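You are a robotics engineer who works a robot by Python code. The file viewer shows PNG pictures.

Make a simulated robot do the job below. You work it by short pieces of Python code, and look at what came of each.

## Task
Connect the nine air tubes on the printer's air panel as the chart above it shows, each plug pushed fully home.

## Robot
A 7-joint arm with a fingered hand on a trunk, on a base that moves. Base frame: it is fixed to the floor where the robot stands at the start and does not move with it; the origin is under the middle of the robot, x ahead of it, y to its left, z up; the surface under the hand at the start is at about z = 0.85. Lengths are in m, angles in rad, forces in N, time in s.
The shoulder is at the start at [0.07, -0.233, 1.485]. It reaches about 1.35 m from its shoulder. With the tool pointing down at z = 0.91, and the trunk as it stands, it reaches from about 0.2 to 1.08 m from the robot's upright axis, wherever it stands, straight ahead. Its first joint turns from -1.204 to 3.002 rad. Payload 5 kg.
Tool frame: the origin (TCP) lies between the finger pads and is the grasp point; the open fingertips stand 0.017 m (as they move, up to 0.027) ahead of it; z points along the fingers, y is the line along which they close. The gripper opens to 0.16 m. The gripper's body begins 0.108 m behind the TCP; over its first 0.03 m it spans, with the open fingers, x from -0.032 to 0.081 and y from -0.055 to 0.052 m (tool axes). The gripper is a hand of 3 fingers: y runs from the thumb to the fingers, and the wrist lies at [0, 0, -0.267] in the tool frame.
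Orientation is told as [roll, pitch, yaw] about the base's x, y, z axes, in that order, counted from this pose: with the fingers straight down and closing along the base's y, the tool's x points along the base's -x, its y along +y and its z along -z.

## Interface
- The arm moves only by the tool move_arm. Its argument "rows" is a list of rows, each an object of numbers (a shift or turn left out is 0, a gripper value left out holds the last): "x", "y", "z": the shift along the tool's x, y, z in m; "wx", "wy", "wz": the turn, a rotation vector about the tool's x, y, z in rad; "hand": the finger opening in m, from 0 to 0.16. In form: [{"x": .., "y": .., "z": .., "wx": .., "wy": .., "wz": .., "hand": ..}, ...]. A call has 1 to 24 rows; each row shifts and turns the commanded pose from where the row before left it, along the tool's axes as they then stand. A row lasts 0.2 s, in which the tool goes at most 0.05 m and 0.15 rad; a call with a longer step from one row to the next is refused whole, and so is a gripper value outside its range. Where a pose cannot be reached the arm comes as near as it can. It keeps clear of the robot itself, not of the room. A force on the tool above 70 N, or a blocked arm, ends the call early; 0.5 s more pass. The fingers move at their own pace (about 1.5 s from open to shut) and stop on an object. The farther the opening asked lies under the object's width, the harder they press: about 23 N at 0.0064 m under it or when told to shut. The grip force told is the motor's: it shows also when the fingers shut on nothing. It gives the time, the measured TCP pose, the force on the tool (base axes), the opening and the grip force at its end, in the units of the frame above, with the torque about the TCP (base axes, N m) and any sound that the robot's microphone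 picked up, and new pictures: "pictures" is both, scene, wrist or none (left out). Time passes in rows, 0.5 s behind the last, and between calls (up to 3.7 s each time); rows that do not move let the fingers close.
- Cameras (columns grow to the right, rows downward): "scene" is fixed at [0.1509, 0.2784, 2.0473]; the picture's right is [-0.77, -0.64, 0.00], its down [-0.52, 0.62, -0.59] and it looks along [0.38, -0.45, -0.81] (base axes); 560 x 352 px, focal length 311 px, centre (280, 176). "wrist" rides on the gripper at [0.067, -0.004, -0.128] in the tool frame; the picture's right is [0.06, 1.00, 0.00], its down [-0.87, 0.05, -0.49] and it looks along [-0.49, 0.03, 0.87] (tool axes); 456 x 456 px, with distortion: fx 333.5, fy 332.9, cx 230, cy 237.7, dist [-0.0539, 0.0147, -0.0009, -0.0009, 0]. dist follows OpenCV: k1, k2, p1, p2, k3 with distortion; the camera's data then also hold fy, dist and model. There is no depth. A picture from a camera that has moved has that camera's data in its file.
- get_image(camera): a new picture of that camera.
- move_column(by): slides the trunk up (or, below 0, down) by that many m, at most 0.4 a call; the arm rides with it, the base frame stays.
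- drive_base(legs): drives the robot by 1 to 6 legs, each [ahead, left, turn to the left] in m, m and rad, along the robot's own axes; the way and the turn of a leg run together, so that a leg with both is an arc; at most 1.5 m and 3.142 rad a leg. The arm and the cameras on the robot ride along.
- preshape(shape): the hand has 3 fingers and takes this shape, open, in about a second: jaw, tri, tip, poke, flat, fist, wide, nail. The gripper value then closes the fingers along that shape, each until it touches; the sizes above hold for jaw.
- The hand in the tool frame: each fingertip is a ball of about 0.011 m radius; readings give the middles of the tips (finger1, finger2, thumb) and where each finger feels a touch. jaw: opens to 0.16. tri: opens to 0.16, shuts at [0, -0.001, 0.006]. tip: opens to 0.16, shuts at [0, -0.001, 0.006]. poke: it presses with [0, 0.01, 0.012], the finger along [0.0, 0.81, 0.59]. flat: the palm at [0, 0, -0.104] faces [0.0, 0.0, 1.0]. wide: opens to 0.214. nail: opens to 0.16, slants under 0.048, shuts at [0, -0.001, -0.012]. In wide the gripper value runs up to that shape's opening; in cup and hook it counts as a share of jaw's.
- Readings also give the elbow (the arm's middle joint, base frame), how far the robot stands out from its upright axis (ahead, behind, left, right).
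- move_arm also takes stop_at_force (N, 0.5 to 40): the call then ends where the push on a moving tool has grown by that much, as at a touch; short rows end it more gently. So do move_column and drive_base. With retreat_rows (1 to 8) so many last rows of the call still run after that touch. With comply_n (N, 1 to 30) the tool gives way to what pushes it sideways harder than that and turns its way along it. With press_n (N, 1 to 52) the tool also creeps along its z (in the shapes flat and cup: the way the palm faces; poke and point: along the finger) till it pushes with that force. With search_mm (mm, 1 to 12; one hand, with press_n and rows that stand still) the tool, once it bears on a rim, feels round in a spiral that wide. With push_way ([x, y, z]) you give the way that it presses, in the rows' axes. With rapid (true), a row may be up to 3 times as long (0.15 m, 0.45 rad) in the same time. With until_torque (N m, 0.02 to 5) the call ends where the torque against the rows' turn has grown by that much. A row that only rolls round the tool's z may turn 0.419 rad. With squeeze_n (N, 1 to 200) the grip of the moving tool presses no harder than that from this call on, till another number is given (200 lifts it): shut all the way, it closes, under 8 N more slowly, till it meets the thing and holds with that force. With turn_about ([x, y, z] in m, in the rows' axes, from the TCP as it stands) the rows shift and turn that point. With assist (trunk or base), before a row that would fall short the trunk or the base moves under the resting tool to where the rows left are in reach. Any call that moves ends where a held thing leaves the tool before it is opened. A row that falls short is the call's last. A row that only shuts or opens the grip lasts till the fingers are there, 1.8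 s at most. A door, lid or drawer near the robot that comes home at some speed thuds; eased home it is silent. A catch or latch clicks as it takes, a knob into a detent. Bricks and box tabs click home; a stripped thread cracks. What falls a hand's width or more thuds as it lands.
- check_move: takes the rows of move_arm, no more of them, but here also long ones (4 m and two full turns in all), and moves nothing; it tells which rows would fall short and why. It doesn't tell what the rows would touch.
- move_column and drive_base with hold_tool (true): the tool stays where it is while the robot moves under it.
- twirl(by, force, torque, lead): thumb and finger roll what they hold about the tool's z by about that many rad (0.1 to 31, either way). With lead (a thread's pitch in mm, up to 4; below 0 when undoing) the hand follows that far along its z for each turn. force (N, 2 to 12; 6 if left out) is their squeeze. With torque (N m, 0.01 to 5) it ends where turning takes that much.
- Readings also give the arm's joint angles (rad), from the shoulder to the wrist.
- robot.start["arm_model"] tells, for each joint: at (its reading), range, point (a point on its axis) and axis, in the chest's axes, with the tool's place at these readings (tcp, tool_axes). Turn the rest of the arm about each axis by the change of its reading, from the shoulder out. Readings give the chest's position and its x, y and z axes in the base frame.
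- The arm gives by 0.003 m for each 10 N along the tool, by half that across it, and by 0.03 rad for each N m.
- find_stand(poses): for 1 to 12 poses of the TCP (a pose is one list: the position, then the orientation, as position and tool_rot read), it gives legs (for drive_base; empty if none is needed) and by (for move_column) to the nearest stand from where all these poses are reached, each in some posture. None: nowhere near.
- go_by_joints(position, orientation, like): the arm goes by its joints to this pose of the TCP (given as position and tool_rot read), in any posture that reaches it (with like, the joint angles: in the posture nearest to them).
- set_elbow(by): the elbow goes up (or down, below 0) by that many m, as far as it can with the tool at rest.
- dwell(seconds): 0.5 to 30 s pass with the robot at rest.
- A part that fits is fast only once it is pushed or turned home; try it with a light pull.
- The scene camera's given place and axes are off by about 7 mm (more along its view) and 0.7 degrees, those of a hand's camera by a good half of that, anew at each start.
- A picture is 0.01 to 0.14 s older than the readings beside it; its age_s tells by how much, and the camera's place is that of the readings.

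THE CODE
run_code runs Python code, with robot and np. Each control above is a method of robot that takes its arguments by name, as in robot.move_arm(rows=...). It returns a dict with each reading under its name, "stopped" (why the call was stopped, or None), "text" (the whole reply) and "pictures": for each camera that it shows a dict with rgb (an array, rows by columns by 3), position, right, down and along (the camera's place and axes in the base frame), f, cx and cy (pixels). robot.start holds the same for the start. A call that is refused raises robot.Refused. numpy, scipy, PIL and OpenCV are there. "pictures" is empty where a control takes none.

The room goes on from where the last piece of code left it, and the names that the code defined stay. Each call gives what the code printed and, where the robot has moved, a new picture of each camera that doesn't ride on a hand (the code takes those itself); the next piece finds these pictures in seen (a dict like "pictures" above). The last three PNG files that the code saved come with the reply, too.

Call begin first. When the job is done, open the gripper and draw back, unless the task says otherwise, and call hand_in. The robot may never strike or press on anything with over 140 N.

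Request:
begin()

```text
The code runs in /workdir/runs/start0.
clock: 0.0
position: [0.5598, -0.7822, 0.9831]
tool_rot: [0.001, -0.001, -0.001]
force: [-0.3, 0.2, 0.1]
wrist_torque: [0.01, 0.01, 0.0]
finger_gap: 0.16
grip_force: 0.1
shape: jaw
fingertips: [[0.0157, 0.0897, 0.0065], [-0.0151, 0.0896, 0.0069], [0.0003, -0.0918, 0.0049]]
joint angles: [-0.672, 1.848, 0.093, 1.665, -0.956, 0.157, 0.255]
elbow: [0.1973, -0.7709, 1.5856]
trunk travel left (down, up): [-0.875, 0.065]
robot x, y, heading: [0.001, -0.0019, 0.001]
stands out: [0.614, 0.28, 0.28, 0.888]
chest position: [0.0047, -0.0095, 1.485]
chest axes: [[1.0, 0.0, -0.0027], [0.0, 1.0, 0.0067], [0.0027, -0.0067, 1.0]]
at 0 s; pictures: scene
```

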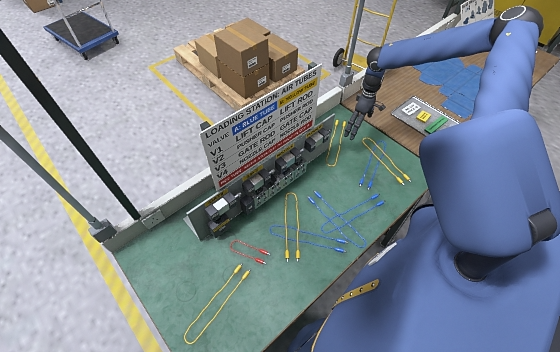

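```python
import numpy as np, cv2, json
from PIL import Image
s=robot.start
for k,v in s.items():
    if k!='pictures': print(k, v)
p=s['pictures']['scene']
print({k:v for k,v in p.items() if k!='rgb'})
im=Image.fromarray(p['rgb']); im.resize((1680,1056),Image.LANCZOS).save('scene.png')
r=robot.get_image(camera='wrist')
print(r.keys())
print(r['text'])
w=r['pictures']['wrist']
print({k:v for k,v in w.items() if k!='rgb'})
Image.fromarray(w['rgb']).resize((912,912),Image.LANCZOS).save('w.png')
```

```text
stopped None
text clock: 0.0
position: [0.5598, -0.7822, 0.9831]
tool_rot: [0.001, -0.001, -0.001]
force: [-0.3, 0.2, 0.1]
wrist_torque: [0.01, 0.01, 0.0]
finger_gap: 0.16
grip_force: 0.1
shape: jaw
fingertips: [[0.0157, 0.0897, 0.0065], [-0.0151, 0.0896, 0.0069], [0.0003, -0.0918, 0.0049]]
joint angles: [-0.672, 1.848, 0.093, 1.665, -0.956, 0.157, 0.255]
elbow: [0.1973, -0.7709, 1.5856]
trunk travel left (down, up): [-0.875, 0.065]
robot x, y, heading: [0.001, -0.0019, 0.001]
stands out: [0.614, 0.28, 0.28, 0.888]
chest position: [0.0047, -0.0095, 1.485]
chest axes: [[1.0, 0.0, -0.0027], [0.0, 1.0, 0.0067], [0.0027, -0.0067, 1.0]]
clock 0.0
position [0.5598, -0.7822, 0.9831]
tool_rot [0.001, -0.001, -0.001]
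force [-0.3, 0.2, 0.1]
wrist_torque [0.01, 0.01, 0.0]
finger_gap 0.16
grip_force 0.1
shape jaw
fingertips [[0.0157, 0.0897, 0.0065], [-0.0151, 0.0896, 0.0069], [0.0003, -0.0918, 0.0049]]
joint angles [-0.672, 1.848, 0.093, 1.665, -0.956, 0.157, 0.255]
elbow [0.1973, -0.7709, 1.5856]
trunk travel left (down, up) [-0.875, 0.065]
robot x, y, heading [0.001, -0.0019, 0.001]
stands out [0.614, 0.28, 0.28, 0.888]
chest position [0.0047, -0.0095, 1.485]
chest axes [[1.0, 0.0, -0.0027], [0.0, 1.0, 0.0067], [0.0027, -0.0067, 1.0]]
arm_model {'at': [-0.67195, 1.84883, 0.09285, 1.66539, -0.95714, 0.15638, 0.25447], 'range': [[-1.15192, 2.96706], [-0.40143, 2.56563], [-2.56563, 2.56563], [0.03491, 2.51327], [-1.46608, 1.46608], [-2.00713, 2.00713], [-3.00197, 3.00197]], 'point': [[0.0659, -0.1354, 0.0016], [0.0659, -0.2233, 0.0022], [0.0946, -0.3851, 0.0396], [0.193, -0.7617, 0.1061], [0.5487, -0.75, -0.1278], [0.5529, -0.7654, -0.2207], [0.5531, -0.7661, -0.2757]], 'axis': [[0.0, -1.0, 0.0067], [-0.7843, 0.0042, 0.6203], [0.1702, -0.9602, 0.2217], [0.5213, 0.2786, 0.8066], [0.2484, -0.9538, 0.1689], [0.9677, 0.2523, 0.0015], [0.0048, -0.0126, -0.9999]], 'slides': [False, False, False, False, False, False, False], 'tcp': [0.5541, -0.7687, -0.4874], 'tool_axes': [[-1.0, -0.0006, -0.0048], [-0.0005, 0.9999, -0.0126], [0.0048, -0.0126, -0.9999]]}
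{'position': array([0.1509, 0.2784, 2.0473]), 'right': array([-0.7658, -0.6431,  0.    ]), 'down': array([-0.5206,  0.6199, -0.5871]), 'along': array([ 0.3776, -0.4496, -0.8095]), 'f': 311.0, 'cx': 280.0, 'cy': 176.0, 'age_s': 0.074}
dict_keys(['stopped', 'text', 'taken', 'pictures'])
taken
{'position': array([ 0.4936, -0.7857,  1.1109]), 'right': array([-6.200e-02,  9.981e-01,  8.000e-04]), 'down': array([0.8694, 0.0536, 0.4911]), 'along': array([ 0.4901,  0.0311, -0.8711]), 'f': 333.5, 'cx': 230.0, 'cy': 237.7, 'fy': 332.9, 'dist': array([-0.0539,  0.0147, -0.0009, -0.0009,  0.    ]), 'model': 'radial', 'age_s': 0.055}
at 0 s; pictures: scene.png, w.png
```

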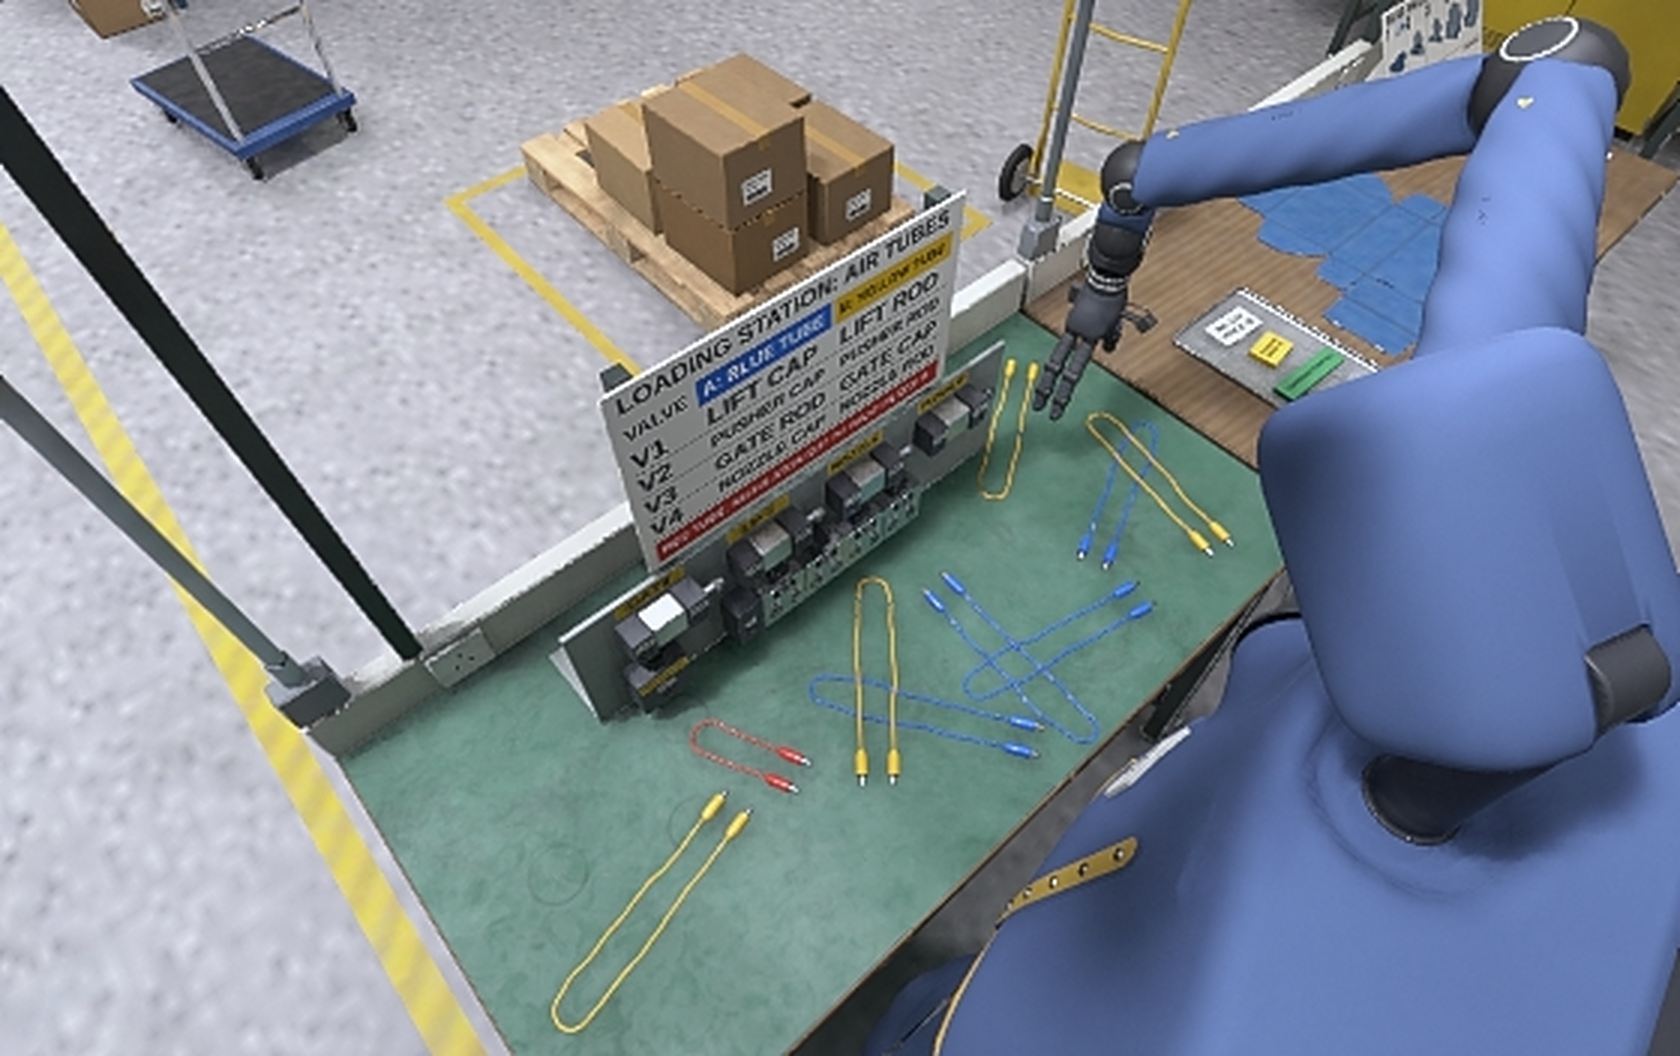

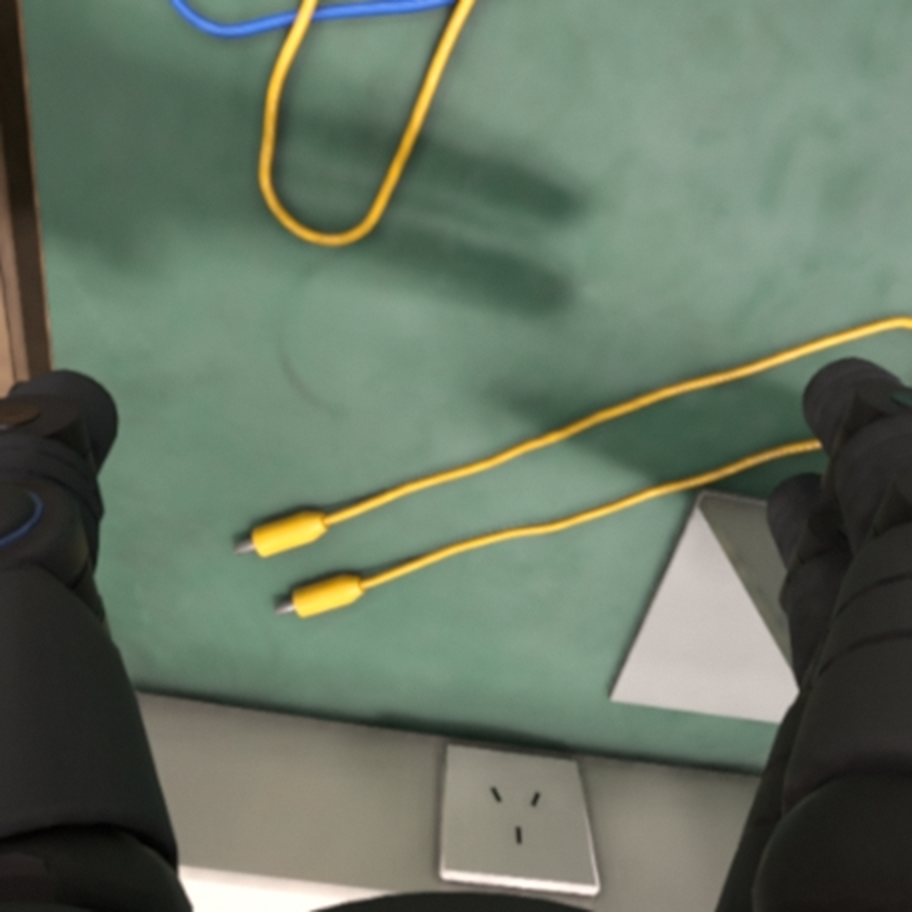

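```python
from scipy.spatial.transform import Rotation as Rot
R0=np.array([[-1,0,0],[0,1,0],[0,0,-1.]])
def rpy2R(rpy): return Rot.from_euler('xyz',rpy).as_matrix()@R0
def R2rpy(R): return Rot.from_matrix(R@R0.T).as_euler('xyz')
def proj(c,P):
    P=np.atleast_2d(np.array(P,float)); d=P-c['position']
    x=d@c['right']; y=d@c['down']; z=d@c['along']
    x=x/z; y=y/z
    if 'dist' in c:
        k1,k2,p1,p2,k3=c['dist']; r2=x*x+y*y; g=1+k1*r2+k2*r2*r2+k3*r2**3
        x,y=x*g+2*p1*x*y+p2*(r2+2*x*x), y*g+p1*(r2+2*y*y)+2*p2*x*y
    return np.stack([c['cx']+c['f']*x, c['cy']+c.get('fy',c['f'])*y],-1)
def ray(c,uv):
    u,v=uv
    if 'dist' in c:
        K=np.array([[c['f'],0,c['cx']],[0,c['fy'],c['cy']],[0,0,1.]])
        x,y=cv2.undistortPoints(np.array([[[u,v]]],float),K,np.array(c['dist']))[0,0]
    else: x=(u-c['cx'])/c['f']; y=(v-c['cy'])/c['f']
    d=c['along']+x*c['right']+y*c['down']; return d/np.linalg.norm(d)
def hit(c,uv,z=0.85):
    d=ray(c,uv); return c['position']+d*(z-c['position'][2])/d[2]
def tri(obs):
    A=np.zeros((3,3)); b=np.zeros(3)
    for c,uv in obs:
        d=ray(c,uv); M=np.eye(3)-np.outer(d,d); A+=M; b+=M@c['position']
    P=np.linalg.solve(A,b)
    return P,[np.round(proj(c,P)[0]-uv,1) for c,uv in obs]
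def topdown(c,x0=0.15,x1=0.95,y0=-1.1,y1=0.45,z=0.85,res=0.001,grid=0.1):
    xs=np.arange(x1,x0,-res); ys=np.arange(y1,y0,-res)
    X,Y=np.meshgrid(xs,ys,indexing='ij')
    uv=proj(c,np.stack([X.ravel(),Y.ravel(),np.full(X.size,z)],1)).reshape(X.shape+(2,)).astype(np.float32)
    o=cv2.remap(c['rgb'],uv[...,0],uv[...,1],cv2.INTER_CUBIC)
    if grid:
        for x in np.arange(np.ceil(x0/grid)*grid,x1,grid):
            r=int((x1-x)/res); cv2.line(o,(0,r),(12,r),(255,255,255),1); cv2.putText(o,'%.2f'%x,(14,r+4),0,0.45,(255,255,255),1)
            for y in np.arange(np.ceil(y0/grid)*grid,y1,grid):
                cv2.circle(o,(int((y1-y)/res),r),1,(255,255,255),-1)
        for y in np.arange(np.ceil(y0/grid)*grid,y1,grid):
            cc=int((y1-y)/res); cv2.line(o,(cc,0),(cc,12),(255,255,255),1); cv2.putText(o,'%.2f'%y,(cc-15,26),0,0.45,(255,255,255),1)
    return o
def save(a,name,scale=1):
    im=Image.fromarray(a)
    if scale!=1: im=im.resize((int(im.width*scale),int(im.height*scale)),Image.LANCZOS)
    im.save(name)
scene0=s['pictures']['scene']; w0=w
save(topdown(scene0),'top.png')
for uv in [(200,240),(335,160),(184,217),(334,114),(201,134),(321,64)]: print(uv,hit(scene0,uv))
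for uv in [(118,274),(128,271),(161,261),(138,303),(148,301),(179,293)]: print(uv,hit(w0,uv,0.856))
```

```text
(200, 240) [0.75250778 0.07685325 0.85      ]
(335, 160) [ 0.56411517 -0.63609401  0.85      ]
(184, 217) [0.88712254 0.04976167 0.85      ]
(334, 114) [ 0.75333308 -0.90573747  0.85      ]
(201, 134) [ 1.20427228 -0.32820234  0.85      ]
(321, 64) [ 1.08005336 -1.23832411  0.85      ]
(118, 274) [ 0.68273468 -0.87930186  0.856     ]
(128, 271) [ 0.67863649 -0.86950963  0.856     ]
(161, 261) [ 0.66539782 -0.83811648  0.856     ]
(138, 303) [ 0.71708841 -0.86311714  0.856     ]
(148, 301) [ 0.71382217 -0.85298625  0.856     ]
(179, 293) [ 0.70170083 -0.82218075  0.856     ]
at 0 s; pictures: top.png
```

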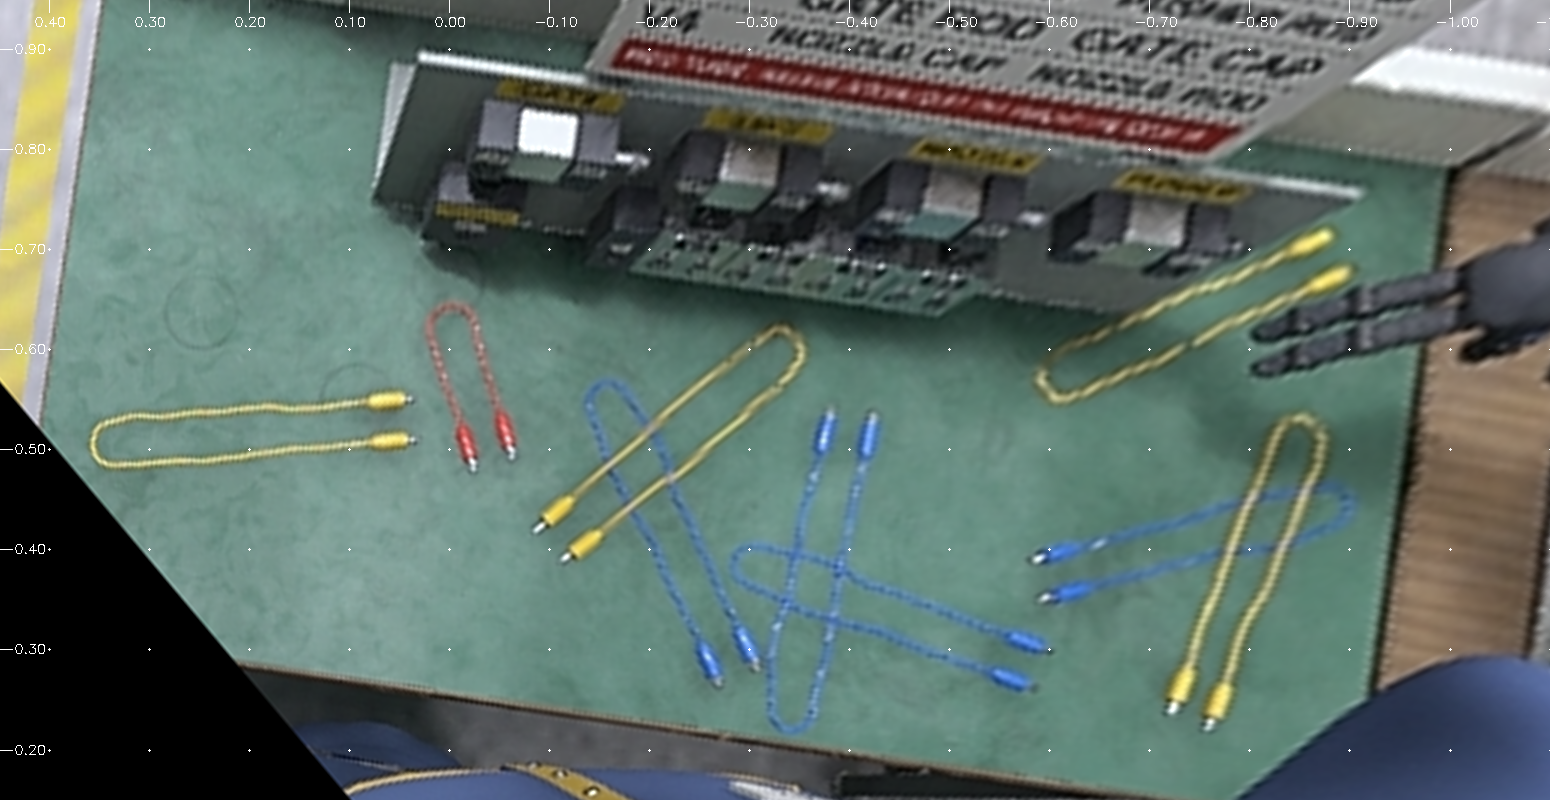

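```python
LOG=[]
state={'r':s}
def upd(r):
    if 'position' in r: state['r']=r
    return r
def pose():
    r=state['r']; return np.array(r['position'],float), rpy2R(r['tool_rot'])
def mkrows(p0,Ra,p1,Rb,step=0.04,ang=0.12,n=None,hand=None):
    dp=np.array(p1)-p0; rv=Rot.from_matrix(Ra.T@Rb).as_rotvec()
    if n is None: n=max(1,int(np.ceil(max(np.linalg.norm(dp)/step,np.linalg.norm(rv)/ang))))
    rows=[];R=Ra.copy()
    for i in range(n):
        d=R.T@(dp/n); w=rv/n
        row=dict(x=float(d[0]),y=float(d[1]),z=float(d[2]),wx=float(w[0]),wy=float(w[1]),wz=float(w[2]))
        if hand is not None: row['hand']=float(hand)
        rows.append(row); R=R@Rot.from_rotvec(w).as_matrix()
    return rows
def brief(r):
    return 'p %s rpy %s F %s T %s gap %s grip %s stop %s'%(r.get('position'),r.get('tool_rot'),r.get('force'),r.get('wrist_torque'),r.get('finger_gap'),r.get('grip_force'),r.get('stopped'))
def check(p1,Rb,p0=None,Ra=None):
    if p0 is None: p0,Ra=pose()
    rows=mkrows(p0,Ra,p1,Rb,step=0.05,ang=0.15)
    if len(rows)>24: rows=mkrows(p0,Ra,p1,Rb,n=24)
    return robot.check_move(rows=rows)
def goto(p1,Rb=None,step=0.04,ang=0.12,hand=None,verbose=True,**kw):
    p0,Ra=pose()
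    if Rb is None: Rb=Ra
    rows=mkrows(p0,Ra,p1,Rb,step,ang,hand=hand)
    for i in range(0,len(rows),24):
        r=upd(robot.move_arm(rows=rows[i:i+24],**kw))
        if r['stopped']: break
    if verbose: print(brief(r))
    return r
PICS={}
def snap(name=None,scale=2,flip=False):
    c=robot.get_image(camera='wrist')['pictures']['wrist']
    c['pose']=pose()
    if name:
        PICS[name]=c
        save(c['rgb'][::-1,::-1].copy() if flip else c['rgb'],name+'.png',scale)
    return c
p,R=pose()
r=goto(p+[0,0,0.12])
print(r['text'])
c=check([0.5,-0.6,1.12],rpy2R([0,-0.7,-0.12])); print(c)
```

```text
p [0.5578, -0.7801, 1.107] rpy [0.003, -0.001, 0.001] F [-0.2, 0.0, -1.4] T [-0.01, 0.05, -0.04] gap 0.16 grip 0.0 stop None
clock: 1.8
position: [0.5578, -0.7801, 1.107]
tool_rot: [0.003, -0.001, 0.001]
force: [-0.2, 0.0, -1.4]
wrist_torque: [-0.01, 0.05, -0.04]
finger_gap: 0.16
grip_force: 0.0
shape: jaw
fingertips: [[0.0156, 0.0903, 0.0066], [-0.0148, 0.09, 0.0059], [0.0003, -0.0918, 0.0049]]
joint angles: [-0.302, 1.817, 0.0, 1.716, -1.232, 0.183, 0.215]
elbow: [0.1472, -0.7798, 1.6068]
joints allow a turn about the tool's z of: [2.793, -3.665]
trunk travel left (down, up): [-0.875, 0.065]
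robot x, y, heading: [0.001, -0.0019, 0.001]
stands out: [0.611, 0.28, 0.28, 0.887]
chest position: [0.0042, -0.0094, 1.4855]
chest axes: [[1.0, -0.0001, -0.0024], [0.0001, 1.0, 0.0066], [0.0024, -0.0066, 1.0]]
{'stopped': None, 'text': 'every row is in reach\nfingertips at the last pose, as now bent (base frame): [[0.504, -0.511, 1.103], [0.526, -0.513, 1.122], [0.492, -0.692, 1.114]]', 'every row is in reach': '', 'fingertips at the last pose, as now bent (base frame)': [[0.504, -0.511, 1.103], [0.526, -0.513, 1.122], [0.492, -0.692, 1.114]], 'pictures': {}}
at 2 s; pictures: scene
```

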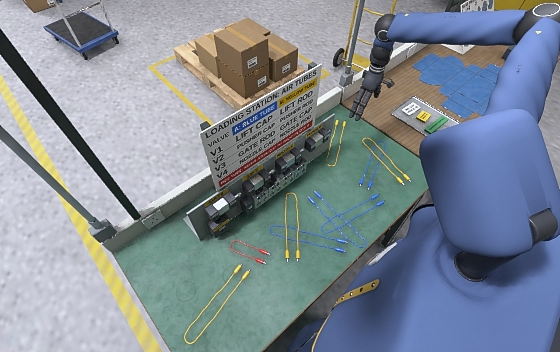

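```python
Rv=rpy2R([0,-0.7,-0.12])
r=goto([0.48,-0.58,1.05],Rv)
c=snap('a1',flip=True)
r=goto([0.50,-0.35,1.05],Rv)
c=snap('a2',flip=True)
r=goto([0.53,-0.12,1.05],Rv)
c=snap('a3',flip=True)
```

```text
p [0.4799, -0.5793, 1.0481] rpy [-0.003, -0.698, -0.119] F [-0.6, -0.2, 0.2] T [0.02, 0.01, -0.02] gap 0.1601 grip 0.0 stop None
p [0.4924, -0.4812, 1.0471] rpy [-0.003, -0.698, -0.119] F [0.7, -0.4, 0.3] T [-0.01, 0.02, 0.04] gap 0.1601 grip 0.0 stop None
p [0.4922, -0.4789, 1.047] rpy [-0.003, -0.698, -0.119] F [-0.6, 0.7, -0.2] T [0.0, -0.02, 0.0] gap 0.1601 grip 0.0 stop None
at 6 s; pictures: scene, a1.png, a2.png, a3.png
```

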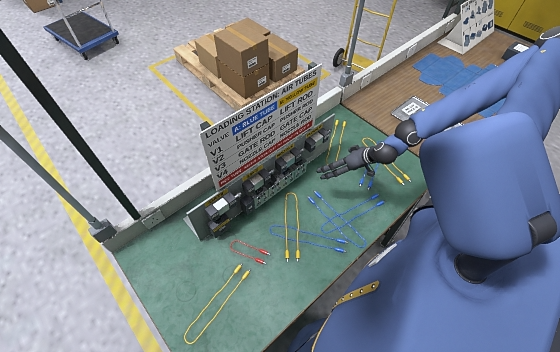

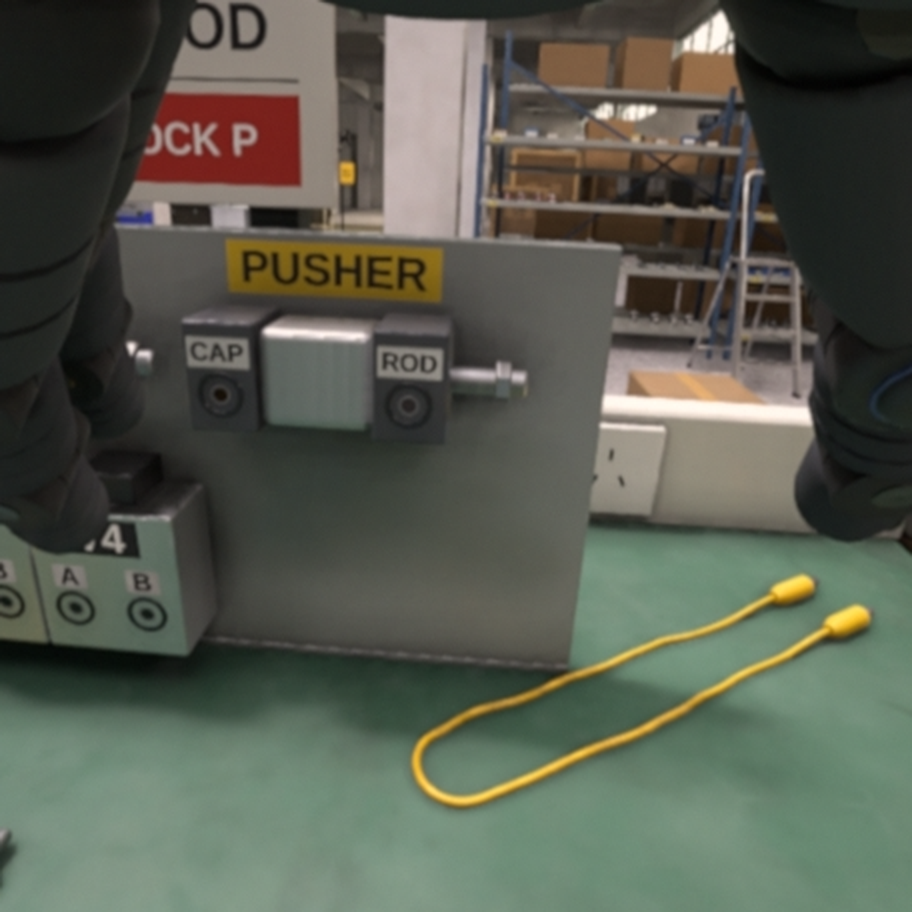

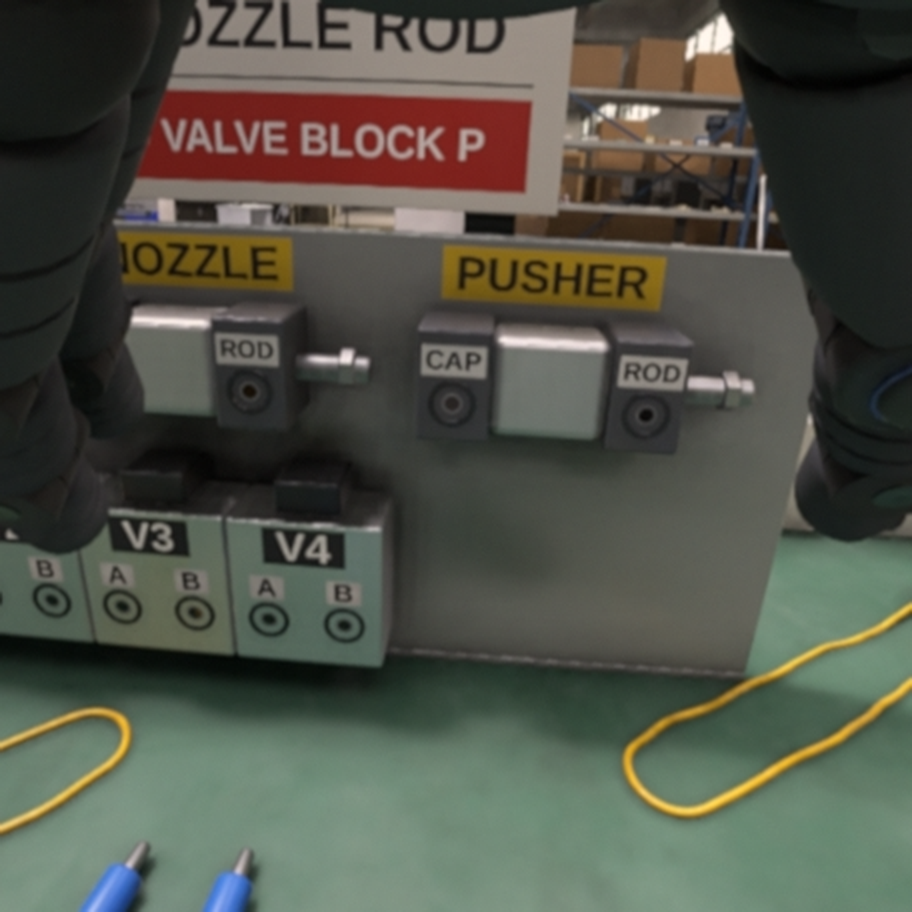

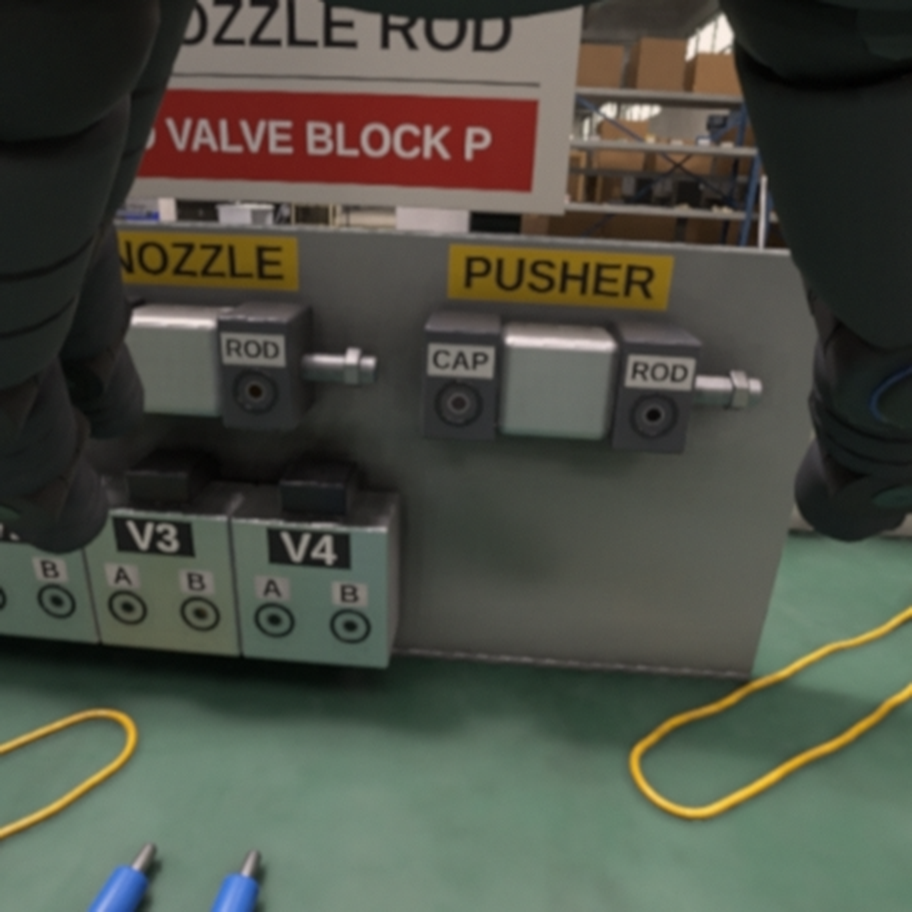

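```python
print(state['r']['text'])
print(check([0.50,-0.35,1.05],Rv)['text'])
```

```text
clock: 6.3
position: [0.4922, -0.4789, 1.047]
tool_rot: [-0.003, -0.698, -0.119]
force: [-0.6, 0.7, -0.2]
wrist_torque: [0.0, -0.02, 0.0]
finger_gap: 0.1601
grip_force: 0.0
shape: jaw
fingertips: [[0.0156, 0.0903, 0.0066], [-0.0148, 0.09, 0.0059], [0.0003, -0.0918, 0.0049]]
joint angles: [0.15, 1.765, -0.908, 2.524, -0.176, -0.859, 0.332]
elbow: [0.0814, -0.7916, 1.568]
out of reach, approached as far as the arm can: row 1 (row 1: joint 4 at its end (1 is at the shoulder); short by 0.034 m and 0.0 rad)
joints allow a turn about the tool's z of: [2.618, -3.316]
trunk travel left (down, up): [-0.875, 0.065]
robot x, y, heading: [0.001, -0.0019, 0.001]
stands out: [0.534, 0.28, 0.28, 0.89]
chest position: [0.0018, -0.0083, 1.4823]
chest axes: [[1.0, 0.0, -0.0016], [0.0, 1.0, 0.0059], [0.0016, -0.0059, 1.0]]
would fall short: row 1, 2, 3 (row 1: joint 4 at its end (1 is at the shoulder); short by 0.041 m and 0.0 rad; the last pose is in reach with the trunk moved by -0.55 m; with assist the robot looks for a place from which the rows are in reach)
fingertips at the last pose, as now bent (base frame): [[0.502, -0.259, 1.036], [0.524, -0.261, 1.055], [0.491, -0.441, 1.046]]
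at 6 s; pictures: scene
```

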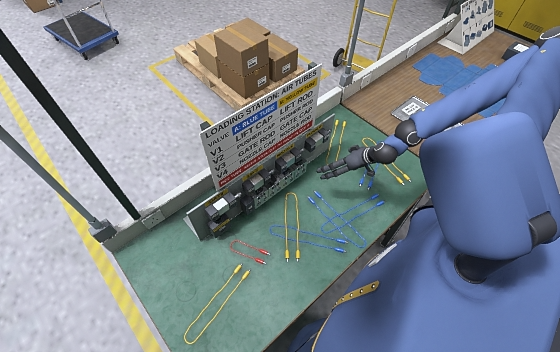

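```python
r=goto([0.5,-0.62,1.08],Rv)
ims=[]
for sh in ['tip','nail','tri','jaw']:
    r=upd(robot.preshape(shape=sh)); print(sh,r['fingertips'],r['finger_gap'])
    for g in [0.04,0.014]:
        r=upd(robot.move_arm(rows=[{'hand':g}])); print('  ',g,r['fingertips'],r['finger_gap'])
    ims.append(snap()['rgb'][::-1,::-1])
save(np.vstack([np.hstack(ims[:2]),np.hstack(ims[2:])]),'shapes.png',1.3)
print(r['text'])
```

```text
p [0.5, -0.6208, 1.0794] rpy [-0.001, -0.698, -0.119] F [0.0, -0.6, 0.4] T [-0.02, 0.02, 0.02] gap 0.1601 grip 0.0 stop None
tip [[0.0156, 0.0903, 0.0066], [-0.0148, 0.09, 0.0059], [0.0003, -0.0918, 0.0049]] 0.1601
   0.04 [[0.0153, 0.0291, 0.006], [-0.0149, 0.029, 0.006], [-0.0001, -0.0315, 0.0044]] 0.0388
   0.014 [[0.0144, 0.0154, 0.0063], [-0.0157, 0.015, 0.0053], [0.0001, -0.0156, 0.0033]] 0.0127
nail [[0.0147, 0.086, 0.0087], [-0.0149, 0.086, 0.007], [0.0, -0.0902, 0.0061]] 0.1589
   0.04 [[0.0147, 0.0287, -0.0118], [-0.0154, 0.0289, -0.0124], [-0.0005, -0.0333, -0.0132]] 0.0392
   0.014 [[0.0151, 0.0164, -0.0121], [-0.0143, 0.0166, -0.0127], [-0.0003, -0.019, -0.0147]] 0.0143
tri [[0.0151, 0.0888, 0.0071], [-0.0145, 0.0888, 0.0068], [-0.0002, -0.089, 0.0062]] 0.1581
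   0.04 [[0.0151, 0.0298, 0.0059], [-0.0152, 0.0299, 0.0063], [0.0, -0.0323, 0.0052]] 0.04
   0.014 [[0.0154, 0.0164, 0.0065], [-0.0151, 0.0161, 0.0058], [-0.0004, -0.0167, 0.0034]] 0.0123
jaw [[0.0156, 0.0859, 0.0067], [-0.015, 0.0866, 0.0073], [-0.0002, -0.0904, 0.0051]] 0.148
   0.04 [[0.0151, 0.0303, 0.007], [-0.0144, 0.0304, 0.0069], [-0.0006, -0.0324, 0.0045]] 0.0393
   0.014 [[0.0151, 0.0168, 0.0063], [-0.0156, 0.0173, 0.0059], [0.0, -0.0195, 0.0048]] 0.0144
clock: 28.0
position: [0.4999, -0.6205, 1.0794]
tool_rot: [-0.003, -0.698, -0.119]
force: [0.4, -0.2, -0.1]
mean force: [0.18, -0.24, -0.19]
wrist_torque: [0.02, -0.01, 0.04]
finger_gap: 0.0144
grip_force: 0.0
shape: jaw
fingertips: [[0.0151, 0.0168, 0.0063], [-0.0156, 0.0173, 0.0059], [0.0, -0.0195, 0.0048]]
joint angles: [0.176, 2.018, -1.035, 2.36, 0.012, -0.482, 0.304]
elbow: [0.0532, -0.7557, 1.6983]
joints allow a turn about the tool's z of: [2.618, -3.316]
trunk travel left (down, up): [-0.875, 0.065]
robot x, y, heading: [0.001, -0.0019, 0.001]
stands out: [0.536, 0.28, 0.28, 0.853]
chest position: [0.0014, -0.0084, 1.4829]
chest axes: [[1.0, 0.0, -0.0014], [0.0, 1.0, 0.0061], [0.0014, -0.0061, 1.0]]
at 28 s; pictures: scene, shapes.png
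```

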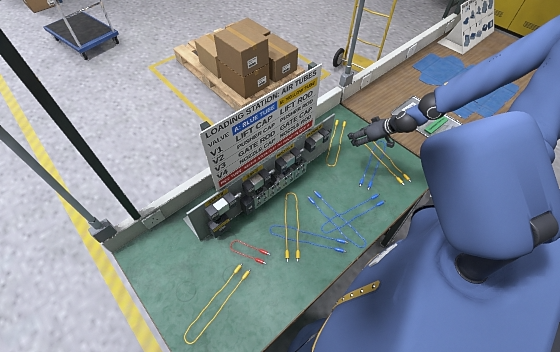

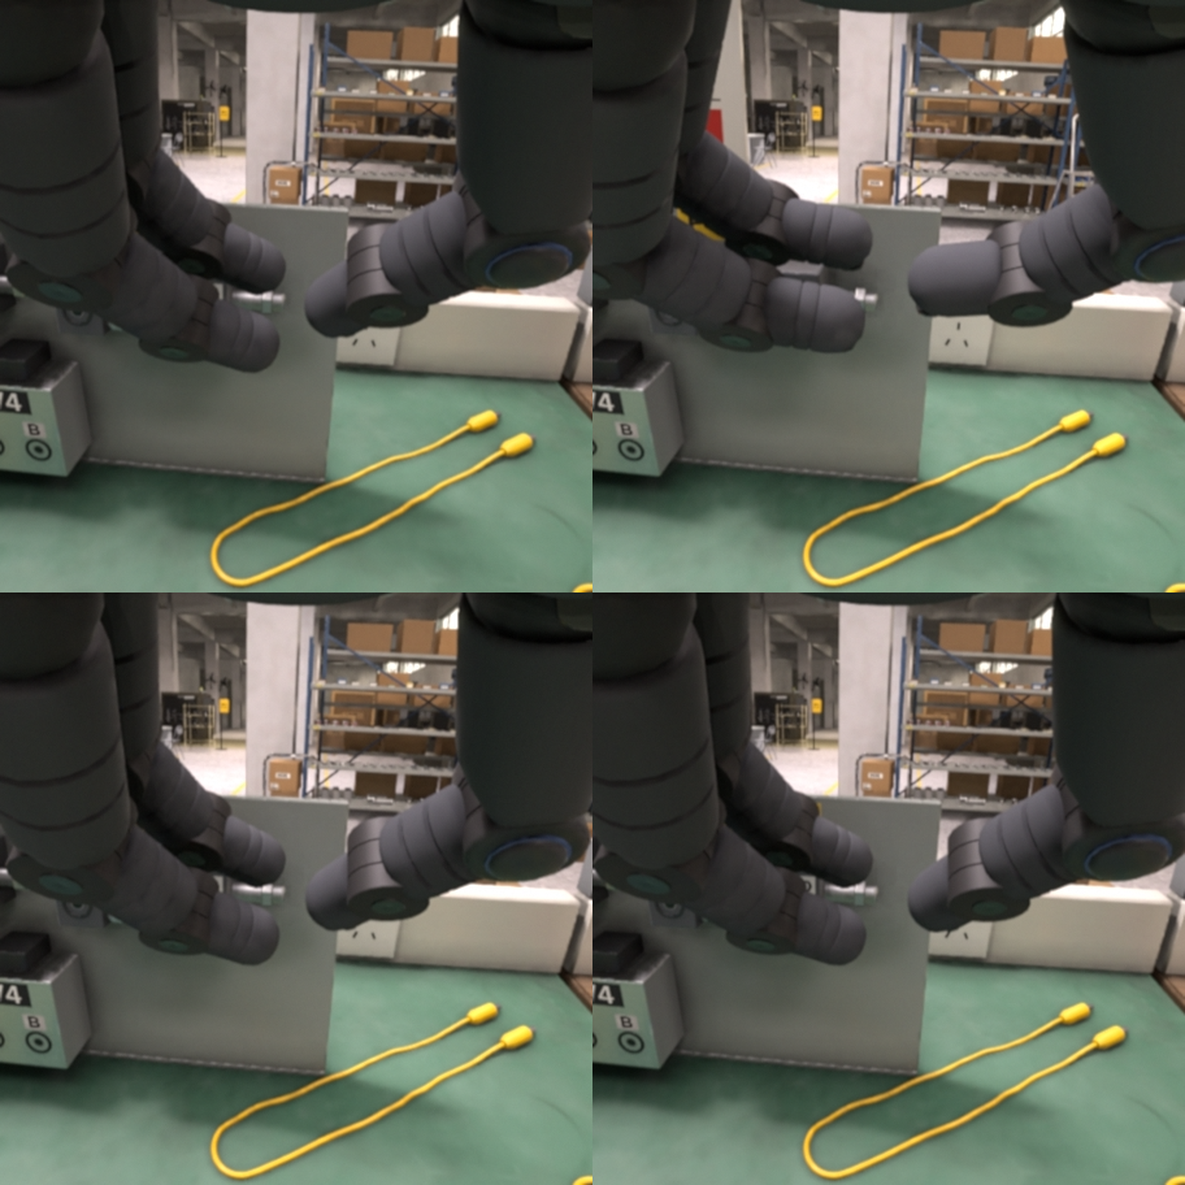

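```python
r=upd(robot.move_arm(rows=[{'hand':0.16}]))
r=goto([0.45,-0.75,1.15],rpy2R([0,0,0]))
Rb=rpy2R([0,0,-1.5])
print(check([0.3,-0.75,1.15],Rb)['text'])
Rc=rpy2R([0,-0.4,-2.9])
print(check([0.15,-0.75,1.15],Rc,np.array([0.3,-0.75,1.15]),Rb)['text'])
Rb=rpy2R([0,0,1.5])
print(check([0.3,-0.75,1.15],Rb)['text'])
Rc=rpy2R([0,-0.4,2.9])
print(check([0.15,-0.75,1.15],Rc,np.array([0.3,-0.75,1.15]),Rb)['text'])
```

```text
p [0.4516, -0.7485, 1.1478] rpy [0.006, -0.003, 0.007] F [-0.6, 0.5, -0.5] T [-0.03, -0.02, 0.02] gap 0.1584 grip 0.0 stop None
every row is in reach
fingertips at the last pose, as now bent (base frame): [[0.388, -0.729, 1.145], [0.39, -0.759, 1.144], [0.206, -0.756, 1.147]]
every row is in reach
fingertips at the last pose, as now bent (base frame): [[0.527, -0.872, 1.138], [0.532, -0.9, 1.148], [0.349, -0.917, 1.144]]
every row is in reach
fingertips at the last pose, as now bent (base frame): [[0.206, -0.758, 1.145], [0.208, -0.728, 1.144], [0.39, -0.757, 1.147]]
every row is in reach
fingertips at the last pose, as now bent (base frame): [[0.347, -0.596, 1.138], [0.352, -0.568, 1.149], [0.53, -0.613, 1.146]]
at 31 s; pictures: scene
```

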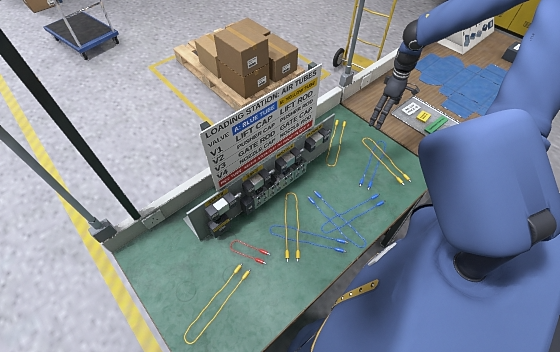

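```python
r=goto([0.3,-0.75,1.15],rpy2R([0,0,1.5]))
r=goto([0.1,-0.7,1.15],rpy2R([0,-0.35,2.5]))
c=snap('b1',flip=True)
print(state['r']['text'])
```

```text
p [0.2985, -0.75, 1.1505] rpy [0.001, 0.005, 1.498] F [0.1, -0.2, -0.1] T [-0.01, -0.01, -0.01] gap 0.1584 grip 0.1 stop None
p [0.0998, -0.699, 1.1498] rpy [-0.008, -0.346, 2.502] F [-0.6, -0.3, 0.2] T [-0.01, -0.01, 0.02] gap 0.1584 grip 0.1 stop None
clock: 36.4
position: [0.0998, -0.699, 1.1498]
tool_rot: [-0.008, -0.346, 2.502]
force: [-0.6, -0.3, 0.2]
wrist_torque: [-0.01, -0.01, 0.02]
finger_gap: 0.1584
grip_force: 0.1
shape: jaw
fingertips: [[0.015, 0.0909, 0.0065], [-0.0156, 0.0905, 0.0076], [0.0004, -0.0923, 0.0035]]
joint angles: [-0.089, 2.473, -1.271, 2.26, -0.346, 0.466, -2.368]
elbow: [0.1207, -0.6106, 1.9018]
joints allow a turn about the tool's z of: [5.411, -0.698]
trunk travel left (down, up): [-0.875, 0.065]
robot x, y, heading: [0.001, -0.0019, 0.001]
stands out: [0.28, 0.28, 0.28, 0.807]
chest position: [0.0029, -0.0087, 1.4844]
chest axes: [[1.0, 0.0, -0.0012], [0.0, 1.0, 0.0058], [0.0012, -0.0058, 1.0]]
at 36 s; pictures: scene, b1.png
```

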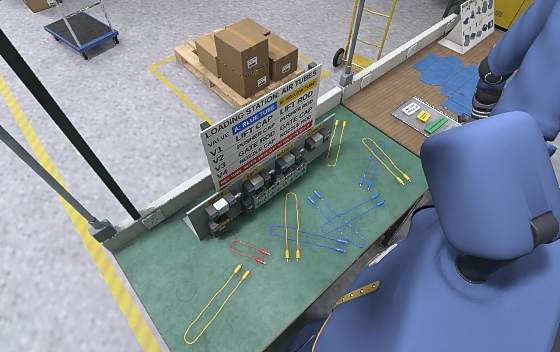

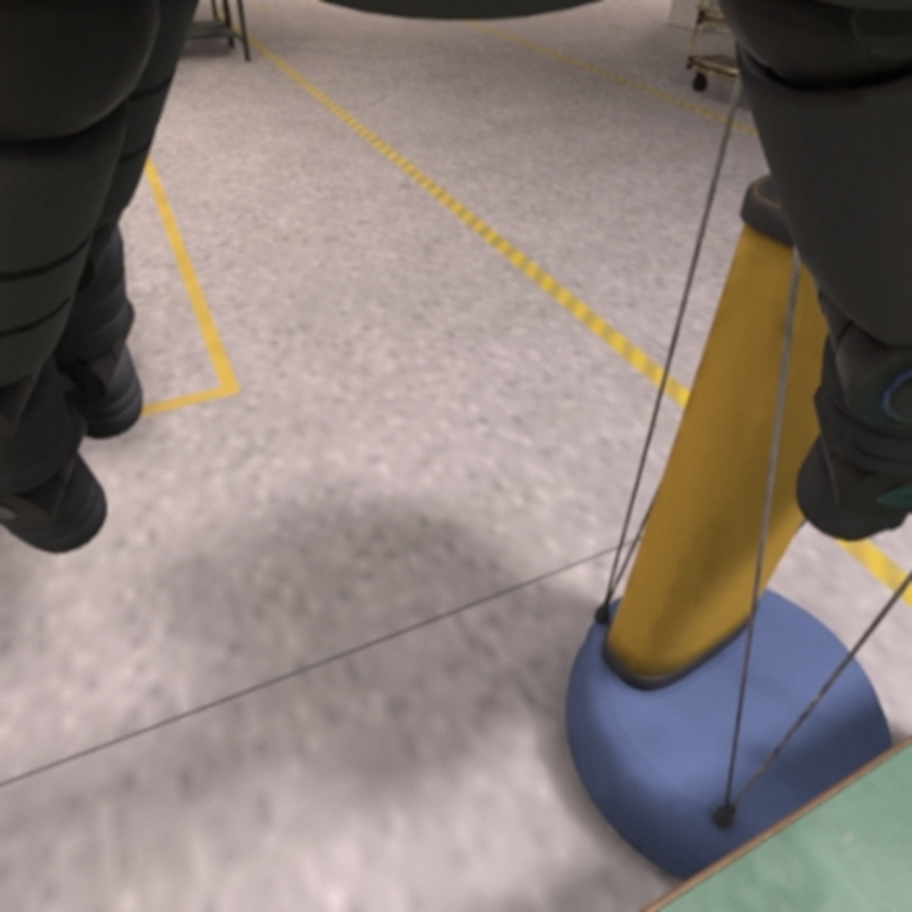

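```python
r=goto([0.3,-0.75,1.15],rpy2R([0,0,1.5]))
r=goto([0.5,-0.65,1.15],rpy2R([0,0,0]))
r=upd(robot.drive_base(legs=[[-0.25,0.08,0],[0,0,-0.125]]))
print(r['text'])
print({k:v for k,v in r['pictures']['scene'].items() if k!='rgb'})
```

```text
p [0.2988, -0.7519, 1.1484] rpy [0.003, 0.0, 1.5] F [0.5, 0.8, 0.2] T [0.02, -0.04, 0.03] gap 0.1584 grip 0.1 stop None
p [0.5016, -0.6493, 1.1493] rpy [-0.002, 0.007, -0.001] F [0.3, -0.8, -0.3] T [0.0, 0.01, -0.02] gap 0.1584 grip 0.1 stop None
clock: 45.0
position: [0.1599, -0.6259, 1.1498]
tool_rot: [0.001, 0.0, -0.12]
force: [-0.3, -0.6, 0.8]
wrist_torque: [-0.01, -0.02, 0.03]
finger_gap: 0.1584
grip_force: 0.1
shape: jaw
fingertips: [[0.015, 0.0909, 0.0065], [-0.0156, 0.0905, 0.0076], [0.0004, -0.0923, 0.0035]]
joint angles: [-0.206, 2.201, -0.332, 2.105, -0.785, 0.265, 0.602]
elbow: [-0.1741, -0.6312, 1.7926]
trunk travel left (down, up): [-0.875, 0.065]
robot x, y, heading: [-0.2567, 0.0778, -0.125]
stands out: [0.558, 0.28, 0.28, 0.799]
chest position: [-0.256, 0.0707, 1.4837]
chest axes: [[0.9925, -0.1225, -0.0016], [0.1225, 0.9924, 0.006], [0.0009, -0.0062, 1.0]]
{'position': array([0.1509, 0.2784, 2.0473]), 'right': array([-0.7658, -0.6431,  0.    ]), 'down': array([-0.5206,  0.6199, -0.5871]), 'along': array([ 0.3776, -0.4496, -0.8095]), 'f': 311.0, 'cx': 280.0, 'cy': 176.0, 'age_s': 0.038}
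at 45 s; pictures: scene
```

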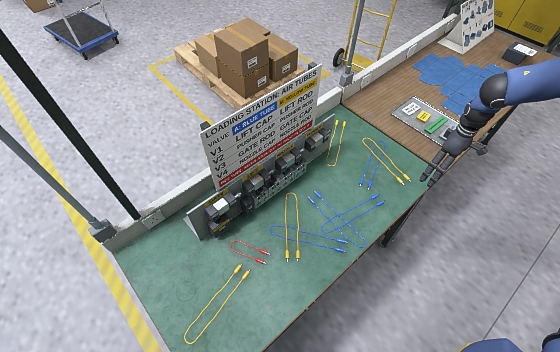

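```python
PSI=-0.125
def Rz(a): return Rot.from_euler('z',a).as_matrix()
def B(P): return Rz(PSI)@np.array(P,float)      # bench frame -> base frame
def iB(P): return np.array(P,float)@Rz(PSI)
def RB(pitch=0,yaw=0,roll=0): # roll about the forward axis, tilt forward = pitch
    return Rz(PSI+yaw)@Rot.from_euler('x',roll).as_matrix()@Rot.from_euler('y',-pitch).as_matrix()@R0
r=goto(B([0.42,-0.4,1.15]),RB(0.7))
r=goto(B([0.42,-0.22,1.18]),RB(0.95))
c=snap('chart',flip=True)
r=goto(B([0.56,-0.25,1.05]),RB(0.7))
c=snap('a4',flip=True)
r=goto(B([0.56,-0.05,1.05]),RB(0.7))
c=snap('a5',flip=True)
```

```text
p [0.3649, -0.4508, 1.1505] rpy [-0.003, -0.694, -0.129] F [0.2, -0.7, -0.3] T [-0.02, -0.01, -0.02] gap 0.1584 grip 0.0 stop None
p [0.391, -0.2654, 1.179] rpy [0.006, -0.955, -0.124] F [-0.7, -0.3, 0.6] T [-0.01, 0.0, 0.01] gap 0.1583 grip 0.1 stop None
p [0.5262, -0.3223, 1.0499] rpy [0.003, -0.698, -0.13] F [-0.3, 0.6, -0.6] T [-0.02, 0.01, -0.03] gap 0.1583 grip 0.0 stop None
p [0.5343, -0.2478, 1.0509] rpy [0.0, -0.697, -0.127] F [0.3, 1.1, -0.5] T [-0.01, 0.01, 0.0] gap 0.1583 grip 0.1 stop None
at 53 s; pictures: scene, chart.png, a4.png, a5.png
```

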